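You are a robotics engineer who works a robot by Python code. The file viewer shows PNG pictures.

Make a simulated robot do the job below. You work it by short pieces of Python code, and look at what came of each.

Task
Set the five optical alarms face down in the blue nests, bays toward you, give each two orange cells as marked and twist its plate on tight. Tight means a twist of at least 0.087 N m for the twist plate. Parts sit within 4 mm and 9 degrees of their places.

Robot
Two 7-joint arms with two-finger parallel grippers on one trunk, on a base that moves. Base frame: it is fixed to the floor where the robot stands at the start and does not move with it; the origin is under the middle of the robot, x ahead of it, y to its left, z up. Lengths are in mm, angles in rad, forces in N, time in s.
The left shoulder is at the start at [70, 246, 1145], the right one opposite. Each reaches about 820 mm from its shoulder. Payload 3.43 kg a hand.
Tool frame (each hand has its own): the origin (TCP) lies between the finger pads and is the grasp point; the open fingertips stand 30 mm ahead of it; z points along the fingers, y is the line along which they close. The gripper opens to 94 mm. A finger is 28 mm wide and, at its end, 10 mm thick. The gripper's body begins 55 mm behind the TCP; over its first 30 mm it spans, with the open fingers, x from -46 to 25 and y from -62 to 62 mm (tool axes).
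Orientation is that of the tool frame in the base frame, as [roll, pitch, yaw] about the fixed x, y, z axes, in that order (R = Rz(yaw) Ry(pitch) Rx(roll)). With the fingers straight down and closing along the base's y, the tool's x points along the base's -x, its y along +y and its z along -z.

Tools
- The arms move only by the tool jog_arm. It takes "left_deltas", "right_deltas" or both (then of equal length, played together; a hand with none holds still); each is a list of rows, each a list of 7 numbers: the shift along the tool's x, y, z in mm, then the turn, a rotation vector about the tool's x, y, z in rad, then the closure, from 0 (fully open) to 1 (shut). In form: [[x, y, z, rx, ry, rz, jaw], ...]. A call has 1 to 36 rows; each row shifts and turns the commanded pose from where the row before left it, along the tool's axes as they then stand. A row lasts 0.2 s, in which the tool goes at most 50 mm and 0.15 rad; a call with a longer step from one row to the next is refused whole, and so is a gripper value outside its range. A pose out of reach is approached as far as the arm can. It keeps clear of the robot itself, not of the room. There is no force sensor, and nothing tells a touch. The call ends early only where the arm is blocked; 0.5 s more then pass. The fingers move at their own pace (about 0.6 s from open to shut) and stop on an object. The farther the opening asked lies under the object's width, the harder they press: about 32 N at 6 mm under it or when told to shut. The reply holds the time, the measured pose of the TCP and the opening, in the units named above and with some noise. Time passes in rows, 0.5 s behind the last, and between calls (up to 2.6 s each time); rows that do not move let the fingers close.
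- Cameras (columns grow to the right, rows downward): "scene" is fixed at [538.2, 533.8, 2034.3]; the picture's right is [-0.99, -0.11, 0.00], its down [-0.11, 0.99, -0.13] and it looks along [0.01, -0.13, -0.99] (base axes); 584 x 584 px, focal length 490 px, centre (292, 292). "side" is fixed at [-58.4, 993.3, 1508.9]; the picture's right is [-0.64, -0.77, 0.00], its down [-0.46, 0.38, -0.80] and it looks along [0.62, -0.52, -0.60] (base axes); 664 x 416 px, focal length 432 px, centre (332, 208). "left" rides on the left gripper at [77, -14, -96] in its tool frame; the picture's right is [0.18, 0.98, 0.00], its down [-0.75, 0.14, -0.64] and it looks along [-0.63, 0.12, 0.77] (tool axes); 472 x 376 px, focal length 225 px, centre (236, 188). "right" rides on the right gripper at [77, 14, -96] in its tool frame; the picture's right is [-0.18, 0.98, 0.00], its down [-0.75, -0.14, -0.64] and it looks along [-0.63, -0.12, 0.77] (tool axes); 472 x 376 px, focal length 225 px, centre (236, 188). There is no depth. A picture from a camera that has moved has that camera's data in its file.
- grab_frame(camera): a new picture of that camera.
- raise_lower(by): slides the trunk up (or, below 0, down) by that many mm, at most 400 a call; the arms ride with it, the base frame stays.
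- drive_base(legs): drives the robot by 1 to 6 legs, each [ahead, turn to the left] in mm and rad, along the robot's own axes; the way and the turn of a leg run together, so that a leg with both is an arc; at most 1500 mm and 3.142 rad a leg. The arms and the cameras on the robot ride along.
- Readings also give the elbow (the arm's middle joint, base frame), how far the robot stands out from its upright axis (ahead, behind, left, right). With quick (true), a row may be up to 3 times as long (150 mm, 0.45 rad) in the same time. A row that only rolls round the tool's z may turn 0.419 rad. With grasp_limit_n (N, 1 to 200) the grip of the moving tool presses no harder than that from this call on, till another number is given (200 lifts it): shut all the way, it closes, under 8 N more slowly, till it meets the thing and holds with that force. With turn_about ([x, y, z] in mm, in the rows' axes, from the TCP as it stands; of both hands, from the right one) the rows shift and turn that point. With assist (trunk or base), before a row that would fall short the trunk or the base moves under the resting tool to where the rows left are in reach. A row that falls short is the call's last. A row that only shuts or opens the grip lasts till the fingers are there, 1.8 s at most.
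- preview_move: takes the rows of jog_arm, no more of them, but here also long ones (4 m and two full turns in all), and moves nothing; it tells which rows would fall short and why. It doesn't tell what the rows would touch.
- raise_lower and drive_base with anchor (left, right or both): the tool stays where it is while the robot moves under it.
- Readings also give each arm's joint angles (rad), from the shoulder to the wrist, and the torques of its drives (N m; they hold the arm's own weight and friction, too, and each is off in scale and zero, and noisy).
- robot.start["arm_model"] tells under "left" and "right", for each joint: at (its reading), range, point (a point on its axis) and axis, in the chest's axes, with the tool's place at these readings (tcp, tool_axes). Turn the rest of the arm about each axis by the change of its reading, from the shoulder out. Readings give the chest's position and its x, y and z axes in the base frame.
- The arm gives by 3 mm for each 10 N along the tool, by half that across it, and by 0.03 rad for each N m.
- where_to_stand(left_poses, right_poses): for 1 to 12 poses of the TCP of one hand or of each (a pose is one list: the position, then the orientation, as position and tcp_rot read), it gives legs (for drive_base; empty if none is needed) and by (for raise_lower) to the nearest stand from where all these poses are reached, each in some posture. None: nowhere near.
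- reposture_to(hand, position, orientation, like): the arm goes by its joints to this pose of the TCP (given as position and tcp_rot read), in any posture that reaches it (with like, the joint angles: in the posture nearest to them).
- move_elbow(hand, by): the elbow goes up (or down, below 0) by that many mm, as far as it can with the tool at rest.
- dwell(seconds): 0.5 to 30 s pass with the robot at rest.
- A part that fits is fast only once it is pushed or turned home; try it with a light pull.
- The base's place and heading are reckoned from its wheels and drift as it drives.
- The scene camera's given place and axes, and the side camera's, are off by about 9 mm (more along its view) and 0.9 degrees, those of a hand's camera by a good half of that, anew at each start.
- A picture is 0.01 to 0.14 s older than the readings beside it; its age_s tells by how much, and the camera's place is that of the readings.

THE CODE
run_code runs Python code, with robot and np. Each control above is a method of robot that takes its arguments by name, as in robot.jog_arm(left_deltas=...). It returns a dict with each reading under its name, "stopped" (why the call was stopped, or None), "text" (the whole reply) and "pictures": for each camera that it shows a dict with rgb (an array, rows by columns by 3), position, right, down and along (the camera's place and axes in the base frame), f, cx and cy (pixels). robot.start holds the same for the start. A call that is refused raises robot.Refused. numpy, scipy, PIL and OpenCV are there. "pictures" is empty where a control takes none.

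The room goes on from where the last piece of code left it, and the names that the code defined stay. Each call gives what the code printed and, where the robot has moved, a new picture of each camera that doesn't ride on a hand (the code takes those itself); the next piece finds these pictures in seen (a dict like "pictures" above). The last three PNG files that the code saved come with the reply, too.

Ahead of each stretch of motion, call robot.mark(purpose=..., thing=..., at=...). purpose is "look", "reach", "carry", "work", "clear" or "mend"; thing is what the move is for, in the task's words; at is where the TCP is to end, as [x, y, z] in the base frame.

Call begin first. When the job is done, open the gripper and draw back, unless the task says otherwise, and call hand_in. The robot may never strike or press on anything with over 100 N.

Request:
begin()

```text
The code runs in /workdir/runs/start0.
time_s: 0.0
left_position: [373.9, 447.9, 1183.3]
left_tcp_rot: [3.142, 0.0, -3.141]
left_grip_width: 94.0
left_joint angles: [2.96, -0.201, -0.778, 1.827, 0.749, -1.588, -0.358]
left_joint torques: [8.0, -4.15, -2.27, -7.45, -0.05, 0.0, -0.01]
left_elbow: [145.4, 208.6, 1425.6]
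right_position: [356.3, 33.0, 1125.0]
right_tcp_rot: [3.14, -0.002, 3.141]
right_grip_width: 94.1
right_joint angles: [2.142, 0.284, 1.539, 1.803, 1.518, 1.913, -2.25]
right_joint torques: [12.32, 3.34, 6.41, -4.36, 0.03, -0.02, 0.03]
right_elbow: [313.5, -297.3, 1299.7]
trunk travel left (down, up): [-725.0, 115.0]
robot x, y, heading: [3.7, 0.9, -0.005]
stands out: [426.0, 272.0, 510.0, 351.0]
chest position: [1.4, 1.4, 1145.4]
chest axes: [[1.0, 0.0, -0.0001], [0.0, 1.0, -0.0001], [0.0001, 0.0001, 1.0]]
at 0 s; pictures: scene, side
```

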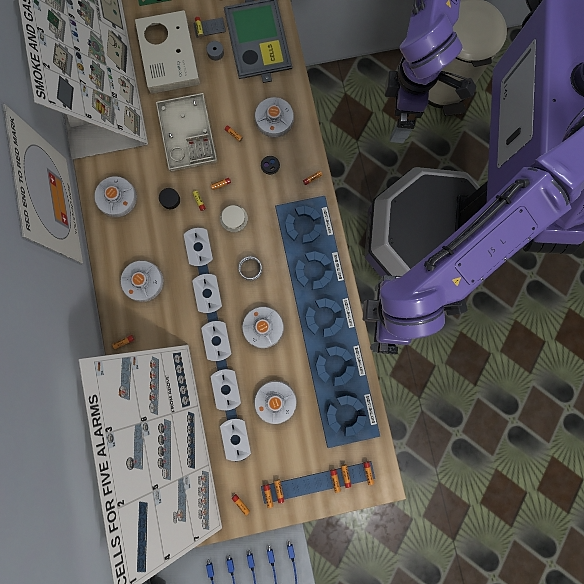

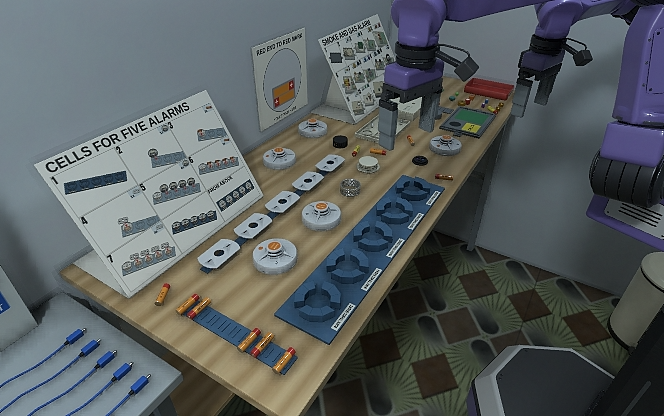

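```python
from PIL import Image
import cv2, json
st = robot.start
print(st.keys())
print(st['text'])
print(st['arm_model'])
def up(img, box=None, s=3):
    im = Image.fromarray(img)
    if box: im = im.crop(box)
    return im.resize((im.width*s, im.height*s), Image.LANCZOS)
P = st['pictures']
for k,v in P.items(): print(k, {a:b for a,b in v.items() if a!='rgb'})
up(P['scene']['rgb'],None,3).save('scene.png')
up(P['side']['rgb'],None,3).save('side.png')
L = robot.grab_frame(camera='left'); R = robot.grab_frame(camera='right')
print(L['text'])
im = np.hstack([L['pictures']['left']['rgb'],R['pictures']['right']['rgb']])
up(im,None,2).save('hands.png')
```

```text
dict_keys(['stopped', 'text', 'time_s', 'left_position', 'left_tcp_rot', 'left_grip_width', 'left_joint angles', 'left_joint torques', 'left_elbow', 'right_position', 'right_tcp_rot', 'right_grip_width', 'right_joint angles', 'right_joint torques', 'right_elbow', 'trunk travel left (down, up)', 'robot x, y, heading', 'stands out', 'chest position', 'chest axes', 'pictures', 'arm_model'])
time_s: 0.0
left_position: [373.9, 447.9, 1183.3]
left_tcp_rot: [3.142, 0.0, -3.141]
left_grip_width: 94.0
left_joint angles: [2.96, -0.201, -0.778, 1.827, 0.749, -1.588, -0.358]
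left_joint torques: [8.0, -4.15, -2.27, -7.45, -0.05, 0.0, -0.01]
left_elbow: [145.4, 208.6, 1425.6]
right_position: [356.3, 33.0, 1125.0]
right_tcp_rot: [3.14, -0.002, 3.141]
right_grip_width: 94.1
right_joint angles: [2.142, 0.284, 1.539, 1.803, 1.518, 1.913, -2.25]
right_joint torques: [12.32, 3.34, 6.41, -4.36, 0.03, -0.02, 0.03]
right_elbow: [313.5, -297.3, 1299.7]
trunk travel left (down, up): [-725.0, 115.0]
robot x, y, heading: [3.7, 0.9, -0.005]
stands out: [426.0, 272.0, 510.0, 351.0]
chest position: [1.4, 1.4, 1145.4]
chest axes: [[1.0, 0.0, -0.0001], [0.0, 1.0, -0.0001], [0.0001, 0.0001, 1.0]]
{'left': {'at': [2.96008, -0.20159, -0.77859, 1.82823, 0.74927, -1.58825, -0.35849], 'range': [[-1.15192, 2.96706], [-0.40143, 2.56563], [-2.56563, 2.56563], [0.03491, 2.51327], [-2.86234, 2.86234], [-2.86234, 2.86234], [-3.00197, 3.00197]], 'point': [[69.9, 177.0, 0.1], [69.9, 246.2, 0.1], [85.2, 228.8, 83.8], [142.6, 208.6, 279.4], [223.4, 284.7, 281.9], [372.7, 447.7, 228.3], [372.8, 447.7, 173.3]], 'axis': [[0.0, -1.0, -0.0001], [-0.9836, 0.0, 0.1804], [-0.1768, 0.2003, -0.9637], [-0.6651, 0.6974, 0.267], [-0.6566, -0.7164, 0.2357], [0.303, -0.8114, 0.4998], [-0.0011, -0.0009, 1.0]], 'slides': [False, False, False, False, False, False, False], 'tcp': [372.9, 447.8, 38.3], 'tool_axes': [[-1.0, 0.0004, -0.0011], [0.0004, 1.0, 0.0009], [0.0011, 0.0009, -1.0]]}, 'right': {'at': [2.14187, 0.28484, 1.53886, 1.80258, 1.51774, 1.91306, -2.24886], 'range': [[-1.15192, 2.96706], [-0.40143, 2.56563], [-2.56563, 2.56563], [0.03491, 2.51327], [-2.86234, 2.86234], [-2.86234, 2.86234], [-3.00197, 3.00197]], 'point': [[69.9, -177.2, 0.1], [69.9, -246.4, 0.1], [140.0, -270.8, 45.1], [311.2, -299.3, 154.0], [342.8, -194.1, 170.1], [356.7, 33.0, 170.7], [356.7, 33.0, 115.7]], 'axis':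 [[0.0, -1.0, -0.0001], [0.5406, 0.0001, -0.8413], [0.8074, -0.281, 0.5188], [-0.5328, 0.0306, 0.8457], [0.0613, 0.9981, 0.0026], [-0.6747, 0.5439, -0.499], [-0.0008, 0.0011, -1.0]], 'slides': [False, False, False, False, False, False, False], 'tcp': [356.5, 33.2, -19.3], 'tool_axes': [[-1.0, 0.0001, 0.0008], [0.0001, 1.0, 0.0011], [-0.0008, 0.0011, -1.0]]}}
scene {'position': array([ 538.2,  533.8, 2034.3]), 'right': array([-0.9939, -0.1105,  0.    ]), 'down': array([-0.1096,  0.9855, -0.1293]), 'along': array([ 0.0143, -0.1285, -0.9916]), 'f': 490.1, 'cx': 292.0, 'cy': 292.0, 'age_s': 0.029}
right {'position': array([ 279.7,   48.4, 1221.2]), 'right': array([0.1856, 0.9826, 0.0012]), 'down': array([ 0.7549, -0.1433,  0.64  ]), 'along': array([ 0.629 , -0.1179, -0.7684]), 'f': 225.3, 'cx': 236.0, 'cy': 188.0, 'age_s': 0.018}
left {'position': array([ 297.6,  432.2, 1279.1]), 'right': array([-1.829e-01,  9.832e-01, -9.000e-04]), 'down': array([0.7538, 0.1408, 0.6419]), 'along': array([ 0.6312,  0.1168, -0.7668]), 'f': 225.3, 'cx': 236.0, 'cy': 188.0, 'age_s': 0.049}
side {'position': array([ -58.4,  993.3, 1508.9]), 'right': array([-0.6425, -0.7663,  0.    ]), 'down': array([-0.4564,  0.3827, -0.8033]), 'along': array([ 0.6155, -0.5161, -0.5956]), 'f': 431.9, 'cx': 332.0, 'cy': 208.0, 'age_s': 0.043}
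taken
at 0 s; pictures: scene.png, side.png, hands.png
```

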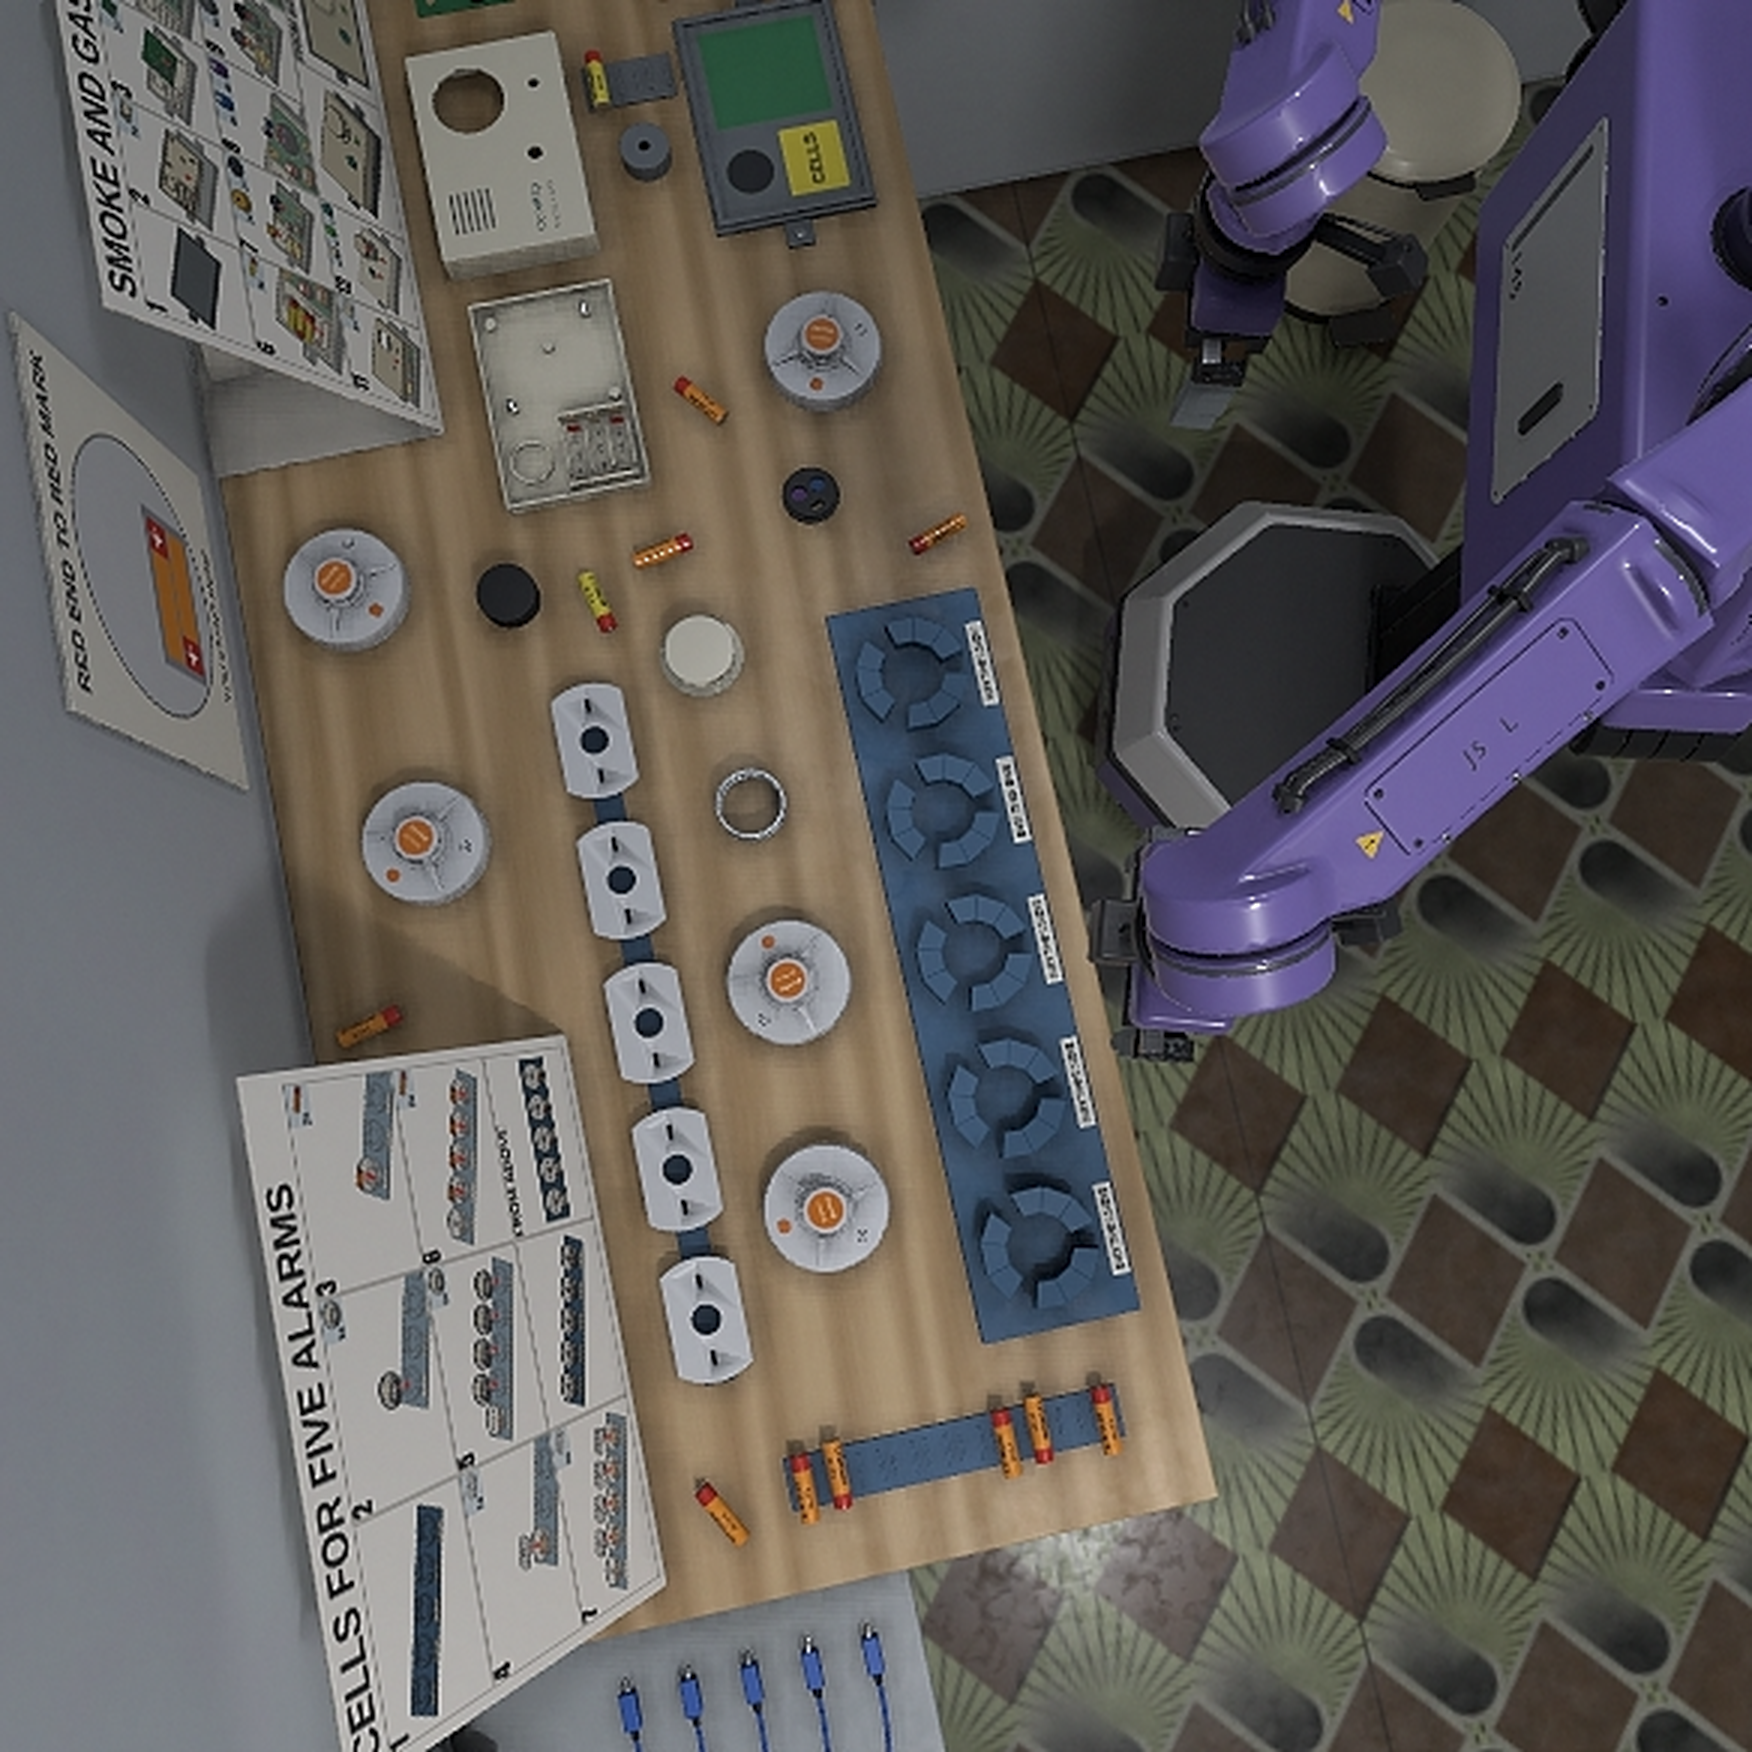

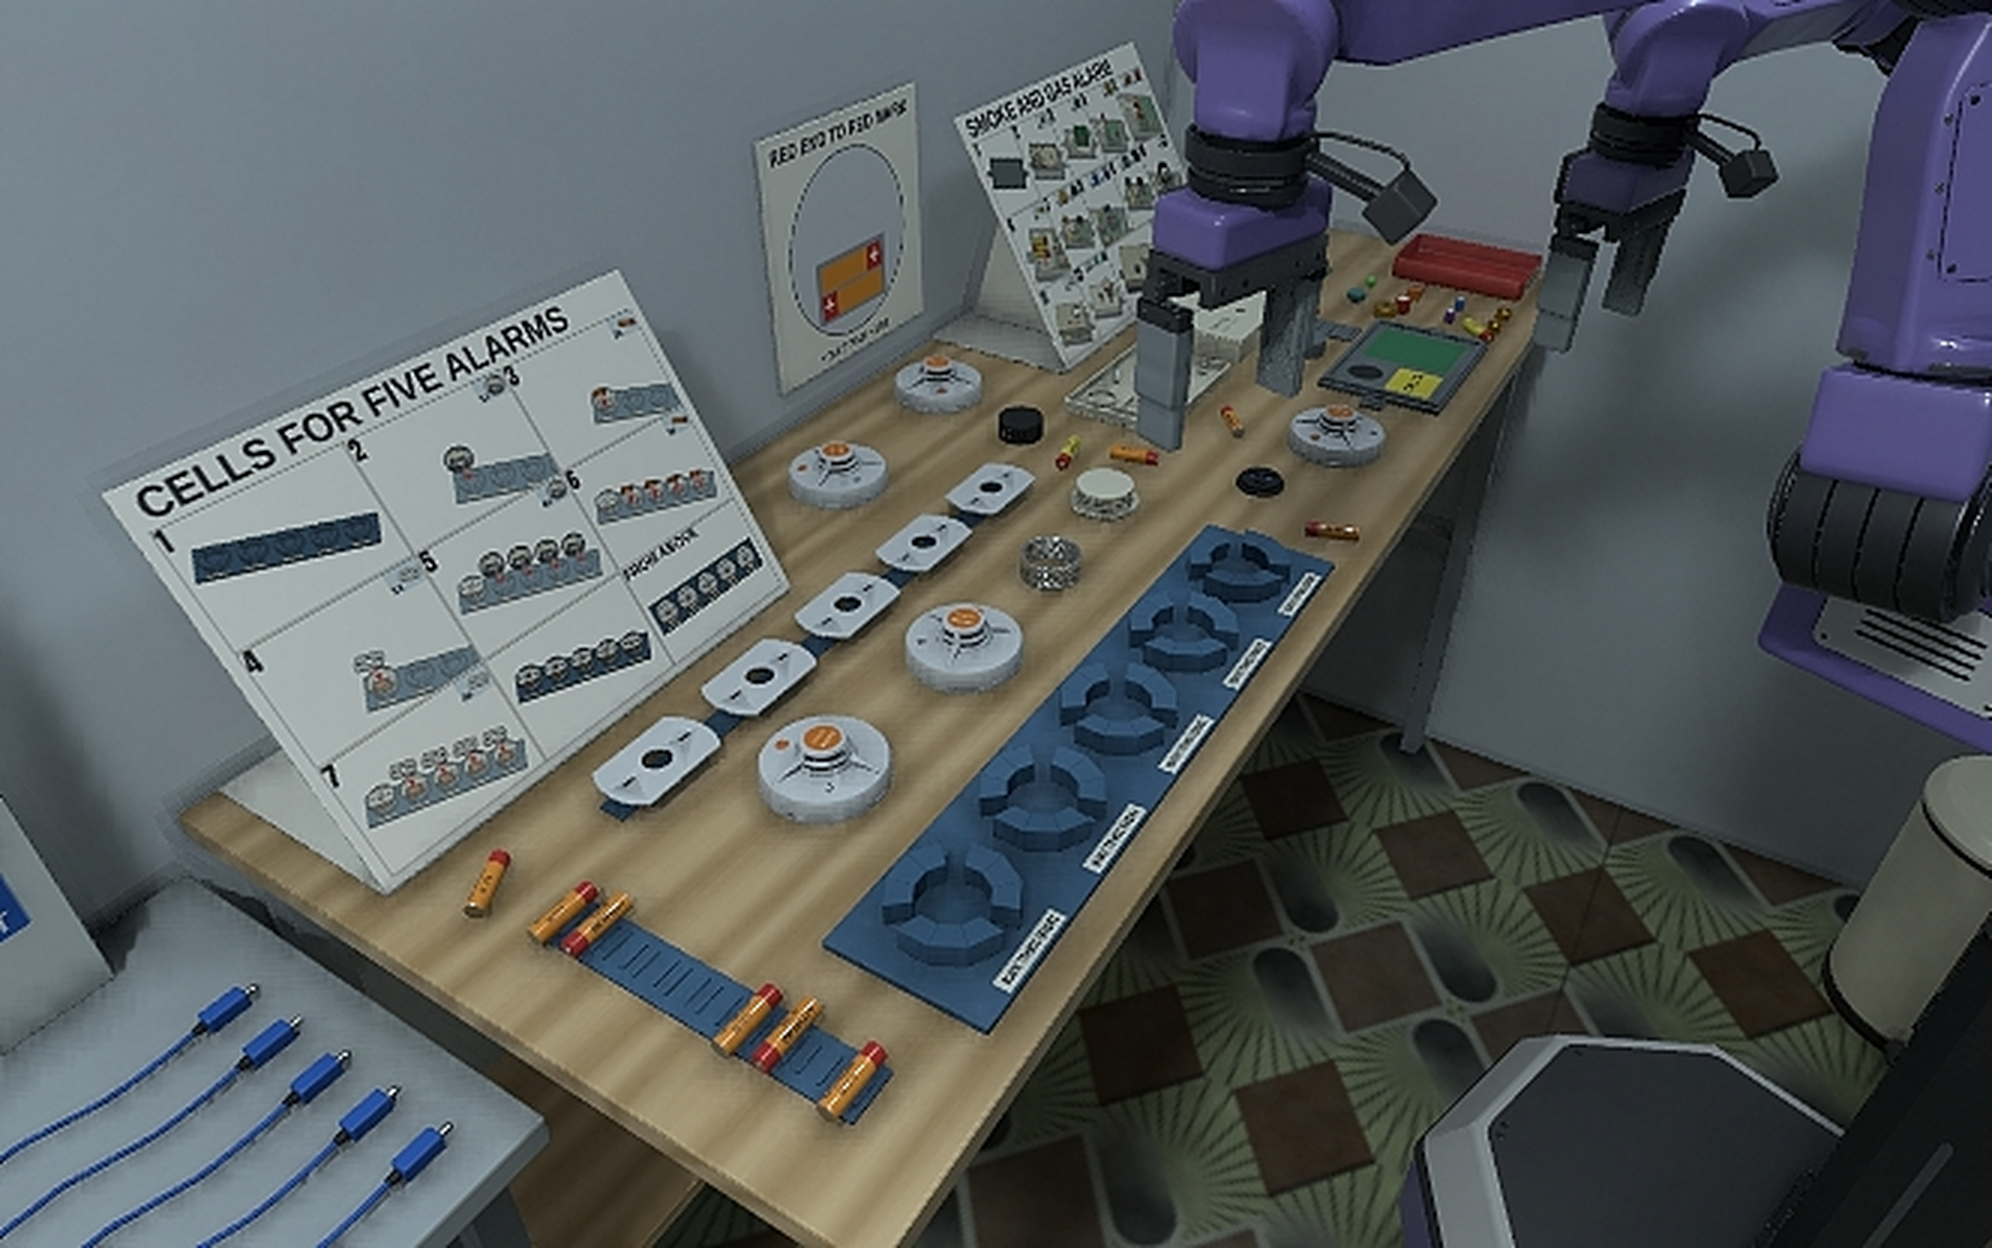

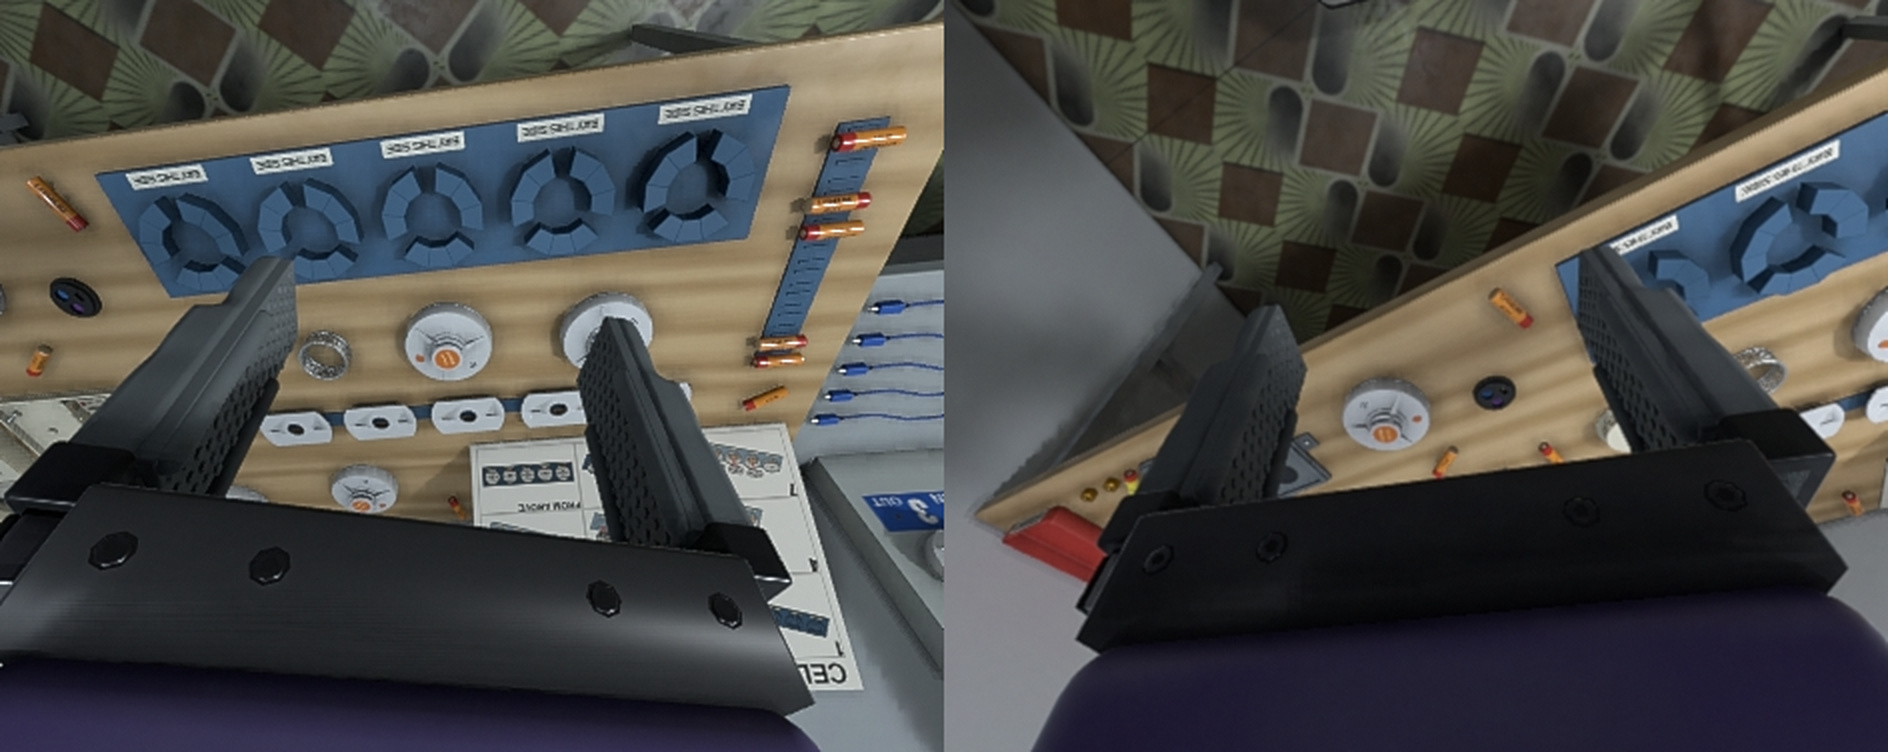

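```python
def upc(img, box, s):
    im = Image.fromarray(img).crop(box)
    return im.resize((int(im.width*s), int(im.height*s)), Image.BICUBIC)
# average several frames to denoise
def avg(cam,n=8):
    ims=[]
    for i in range(n):
        r=robot.grab_frame(camera=cam); p=r['pictures'][cam]; ims.append(p['rgb'].astype(float))
    p=dict(p); p['rgb']=np.clip(np.mean(ims,0)+.5,0,255).astype(np.uint8); return p
S0=avg('scene'); D0=avg('side'); L0=avg('left'); R0=avg('right')
upc(D0['rgb'],(25,80,275,305),7).save('a.png')
upc(S0['rgb'],(70,335,230,584),7).rotate(-90,expand=True).save('b.png')
upc(D0['rgb'],(240,15,400,140),10).save('c.png')
```

```text
at 0 s; pictures: a.png, b.png, c.png
```

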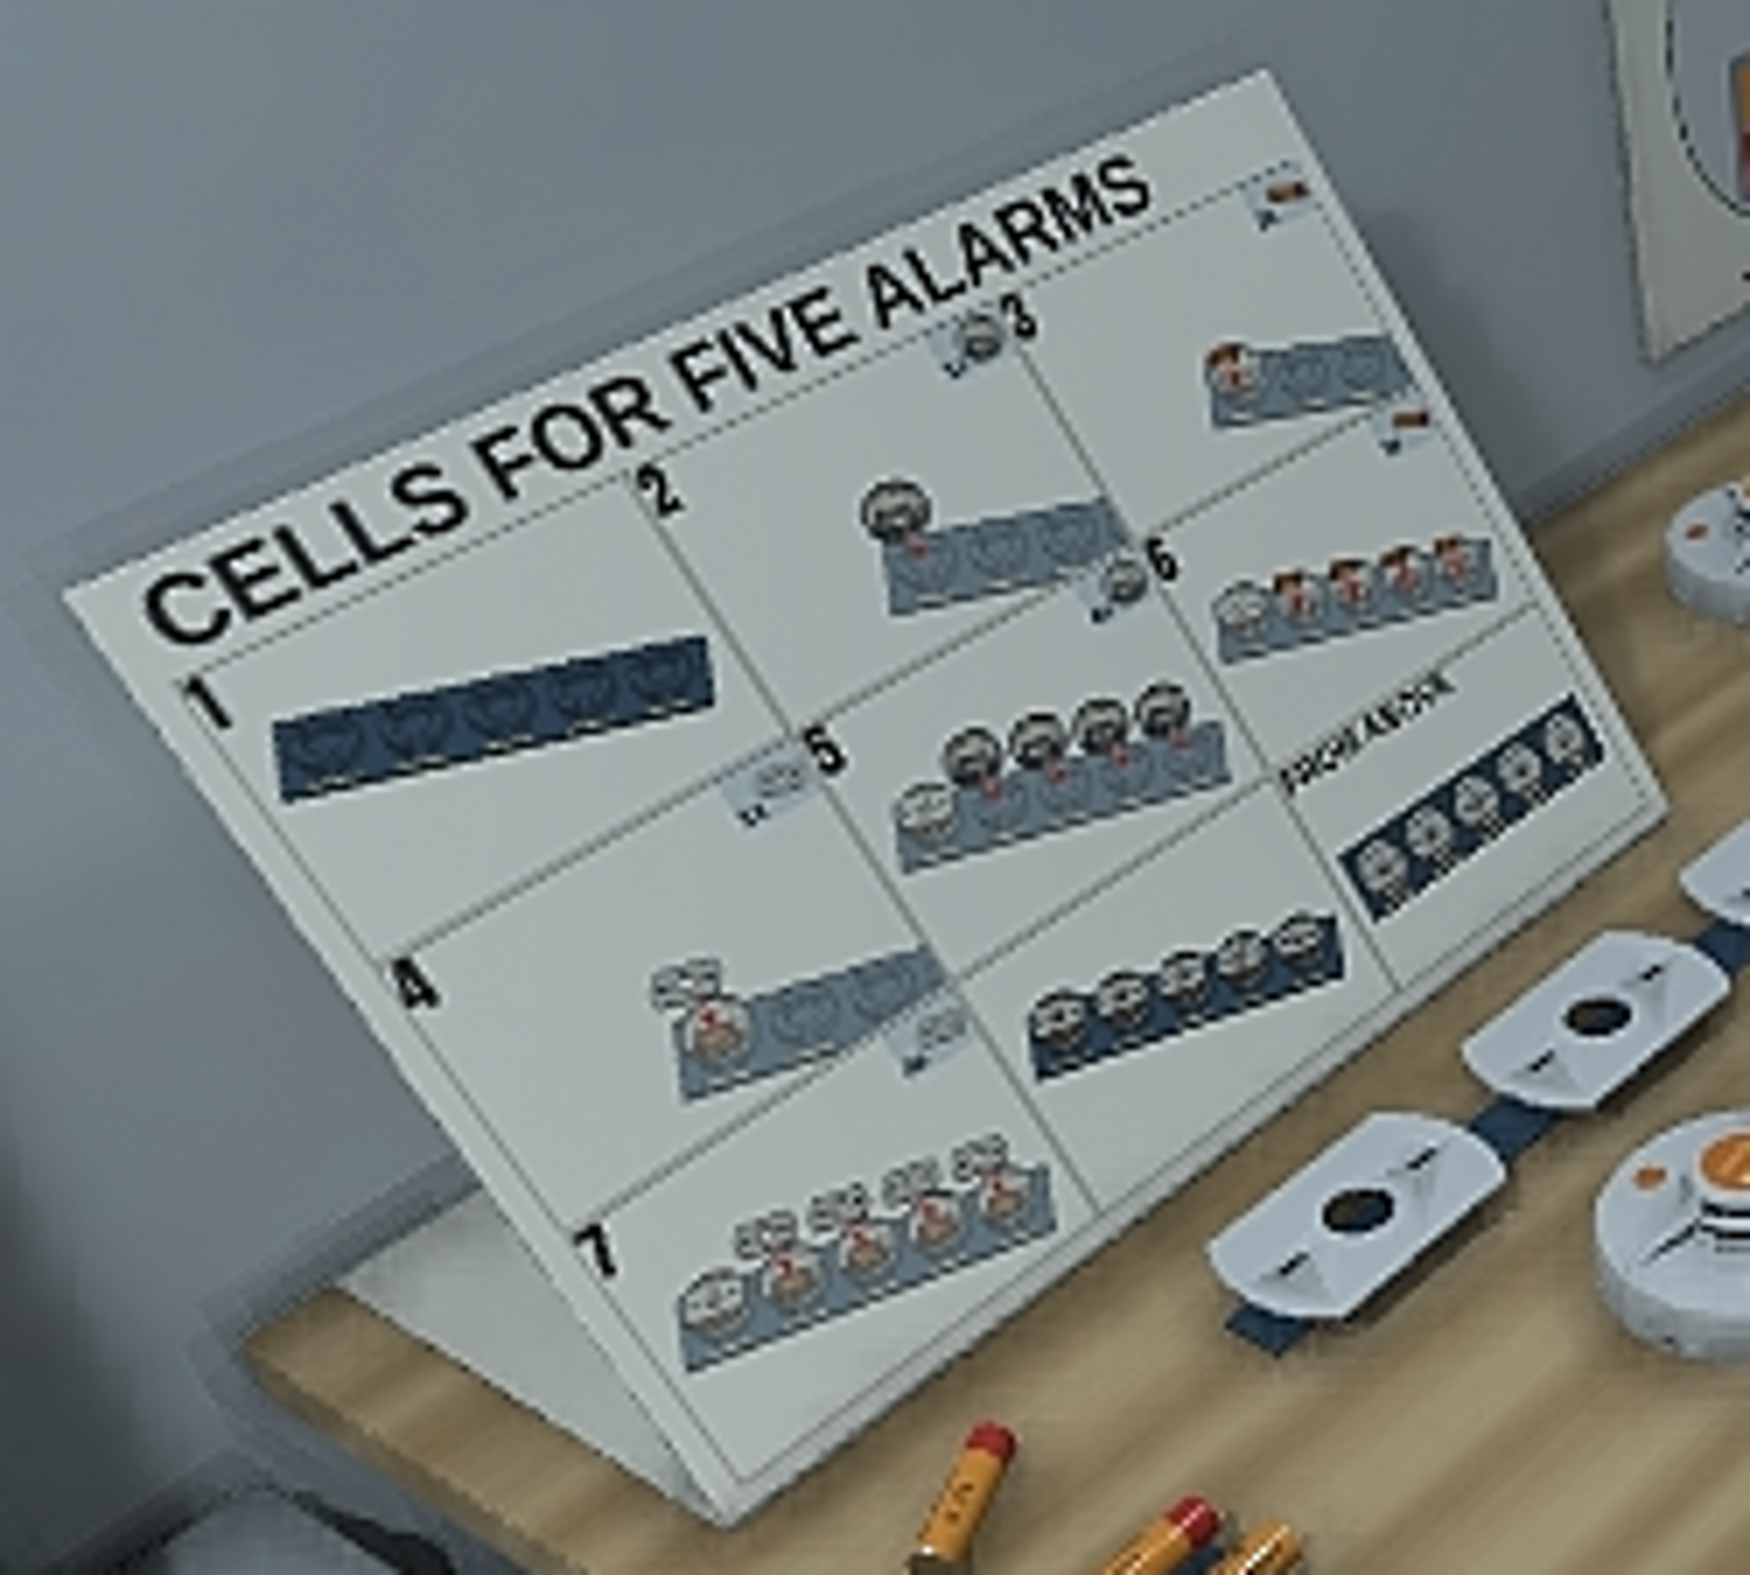

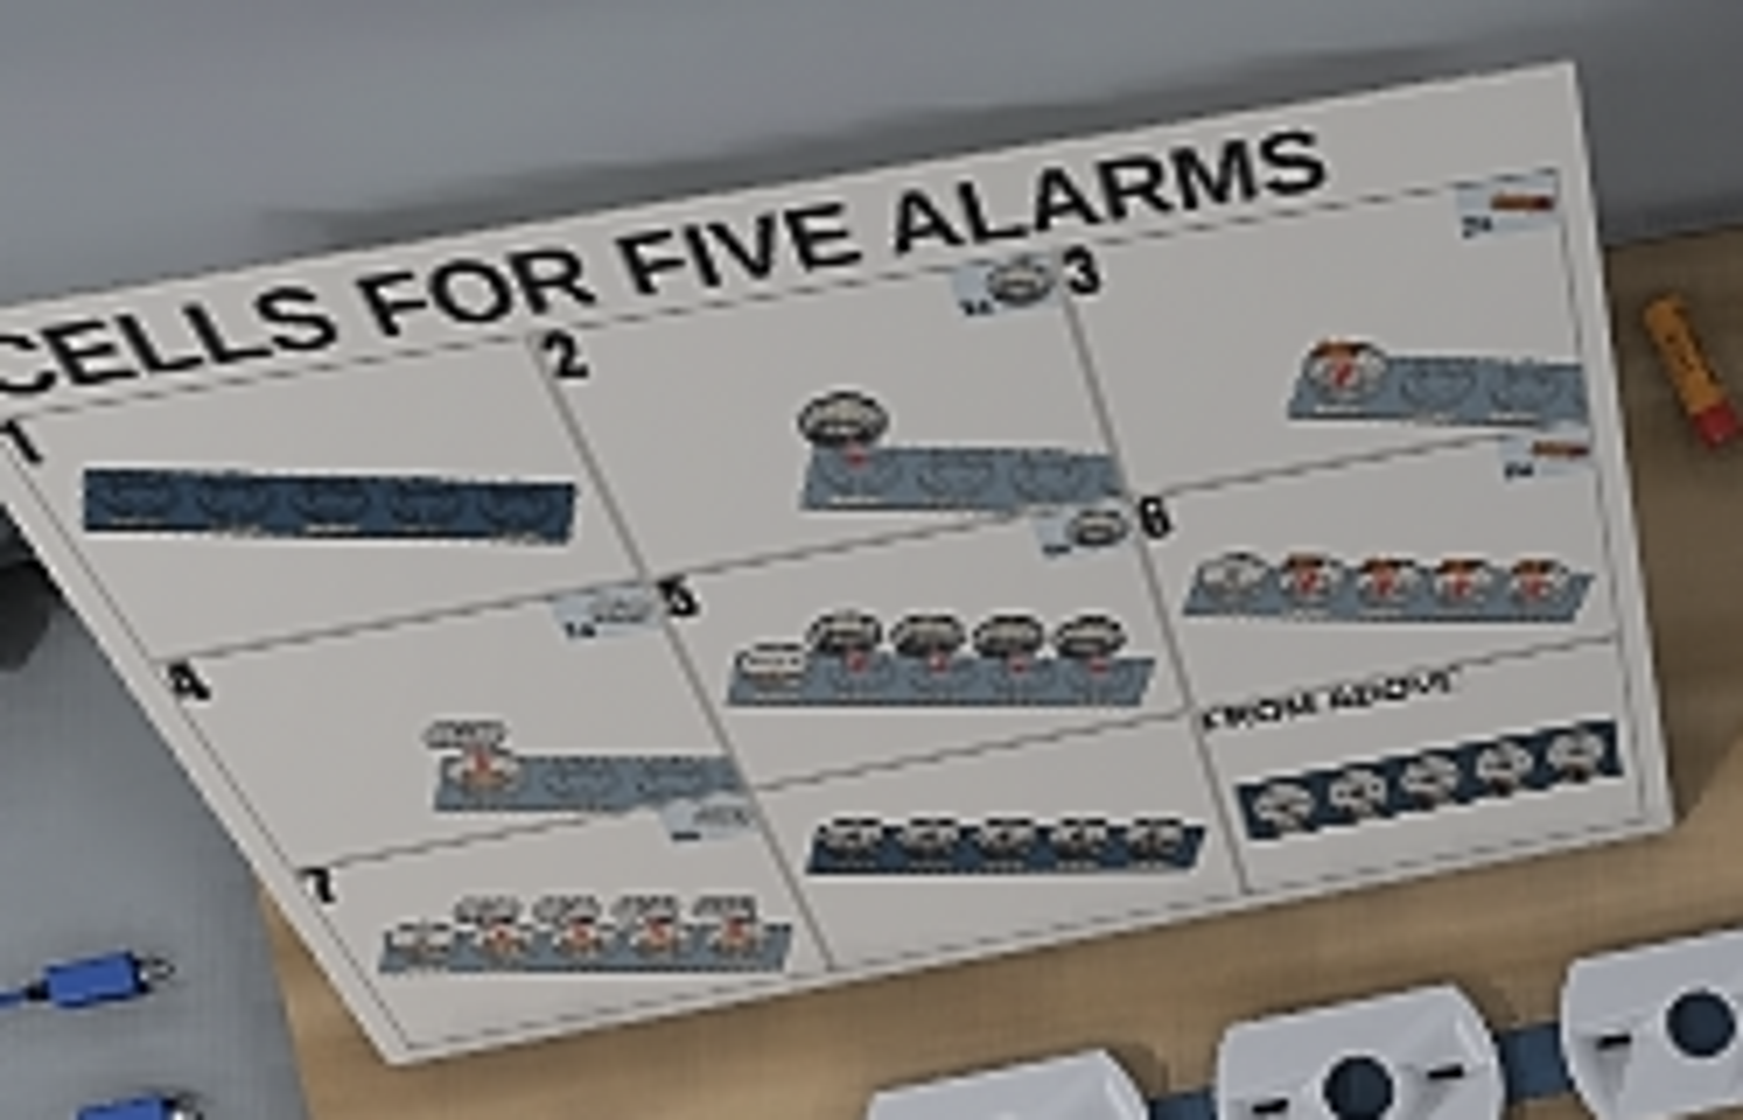

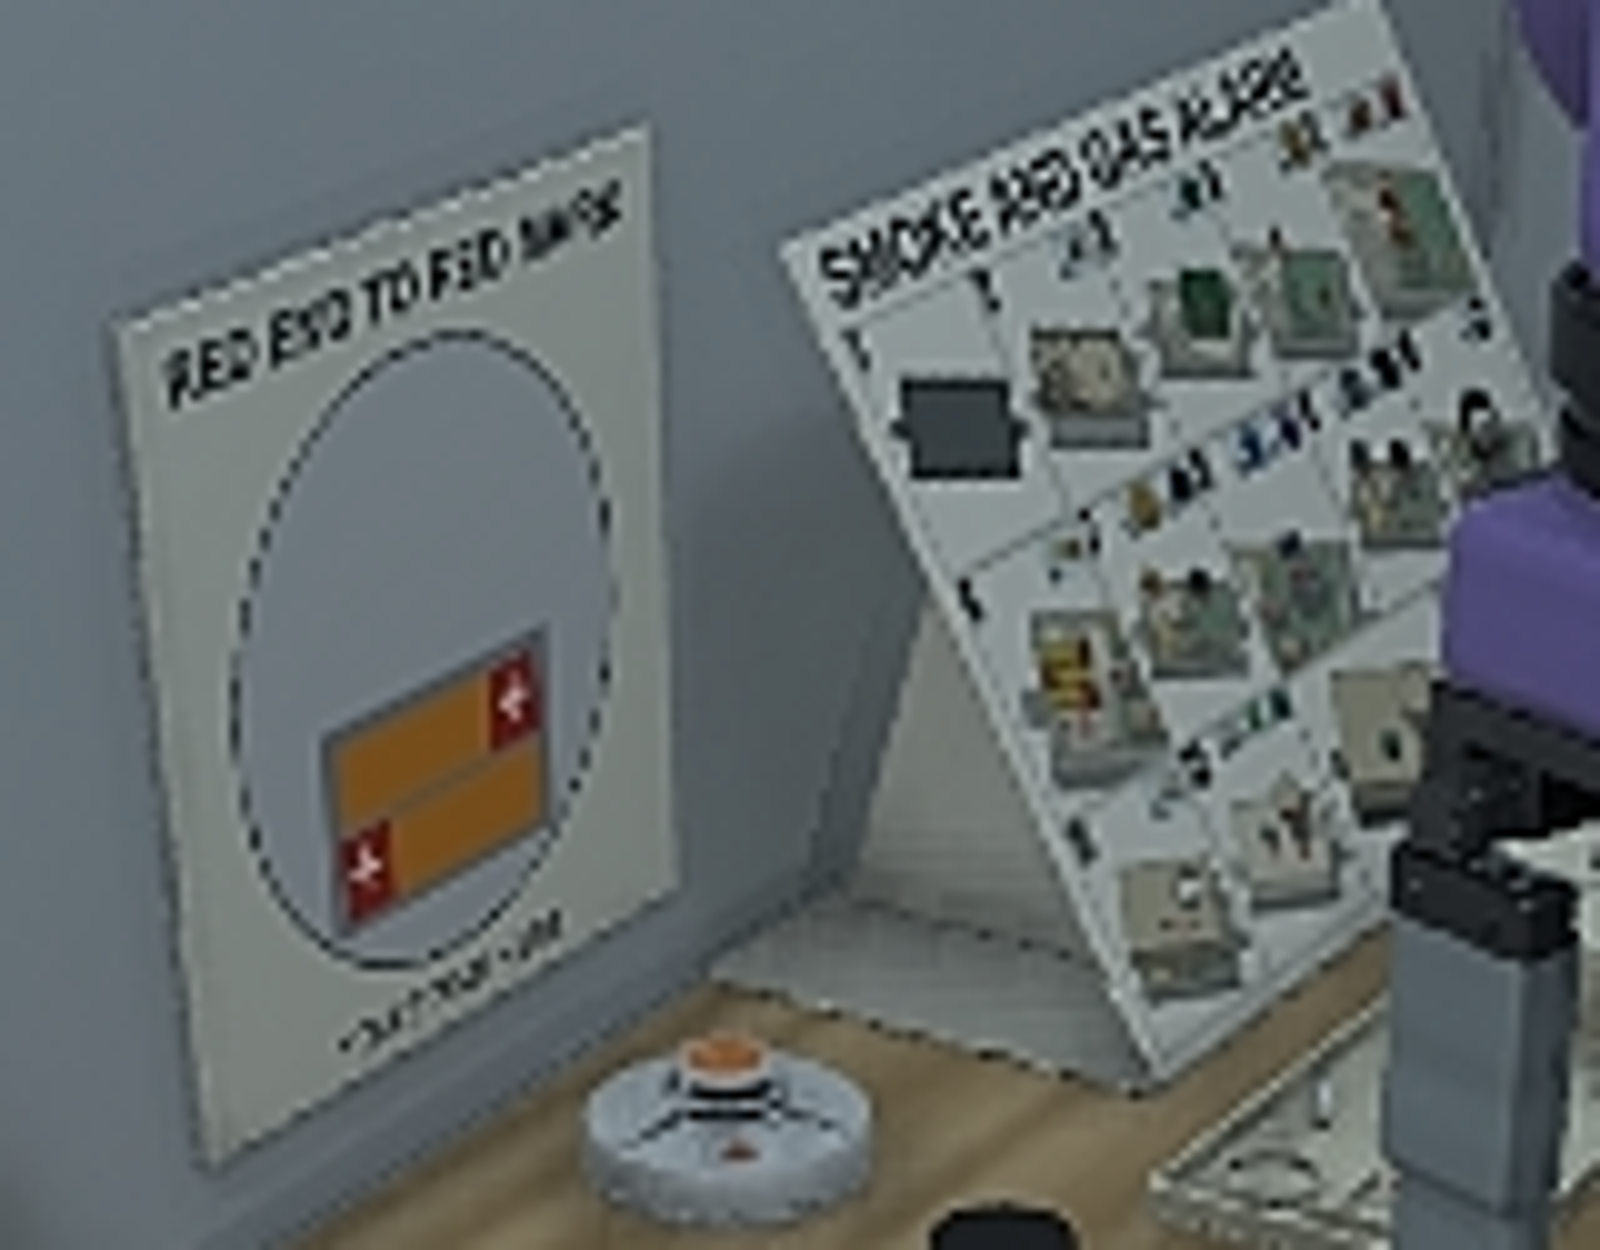

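```python
def ray(p,u,v):
    d=p['along']+p['right']*(u-p['cx'])/p['f']+p['down']*(v-p['cy'])/p['f']
    return np.array(p['position'],float), d/np.linalg.norm(d)
def onz(p,u,v,z):
    o,d=ray(p,u,v); return o+d*(z-o[2])/d[2]
def proj(p,X):
    X=np.asarray(X,float); d=X-p['position']
    z=d@p['along']; return np.stack([p['cx']+p['f']*(d@p['right'])/z, p['cy']+p['f']*(d@p['down'])/z],-1)
def tri(obs):
    A=np.zeros((3,3));b=np.zeros(3)
    for p,u,v in obs:
        o,d=ray(p,u,v); M=np.eye(3)-np.outer(d,d); A+=M;b+=M@o
    X=np.linalg.solve(A,b)
    return X,[np.round(proj(p,X)-[u,v],1) for p,u,v in obs]
for s,d in [((828,617),(1209,523)),((975,589),(1333,566)),((1139,1309),(987,1030)),((983,1343),(823,943)),((1215,1497),(893,1248)),((825,1210),(822,738)),((787,980),(963,617)),((414,837),(835,450)),((335,577),(936,365)),((822,334),(1338,412))]:
    print(tri([(S0,s[0]/3,s[1]/3),(D0,d[0]/3,d[1]/3)]))
upc(S0['rgb'],(200,280,400,520),8).save('a.png')
upc(S0['rgb'],(80,80,340,320),7).save('b.png')
upc(D0['rgb'],(185,150,460,385),7).save('c.png')
```

```text
(array([616.66437451, 166.77891209, 850.93241862]), [array([ 1. , -0.8]), array([-1.1,  0.1])])
(array([497.98934923, 128.36097422, 846.26759325]), [array([ 0.8, -0.6]), array([-0.9,  0.1])])
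(array([311.91107131, 693.9597163 , 854.53843148]), [array([ 0.9, -1. ]), array([-1.8,  0.1])])
(array([430.0339059 , 732.41753221, 854.03776913]), [array([ 1. , -1.3]), array([-1.9,  0.1])])
(array([240.84051672, 821.19426804, 861.82231448]), [array([ 2.3, -2.7]), array([-5.3,  0.2])])
(array([562.66602467, 641.85960519, 886.25065639]), [array([ 1.2, -1.4]), array([-2.,  0.])])
(array([612.3500521 , 470.95856571, 885.93085876]), [array([ 1.2, -1.2]), array([-1.6,  0. ])])
(array([919.44351246, 389.40704918, 881.09552209]), [array([ 1.6, -1.7]), array([-1.9, -0.1])])
(array([1018.94187619,  183.89527994,  874.20672713]), [array([ 1.3, -1.2]), array([-1.3,  0. ])])
(array([648.60388317, -64.3709157 , 879.18886979]), [array([ 0.5, -0.4]), array([-0.5,  0.1])])
at 0 s; pictures: a.png, b.png, c.png
```

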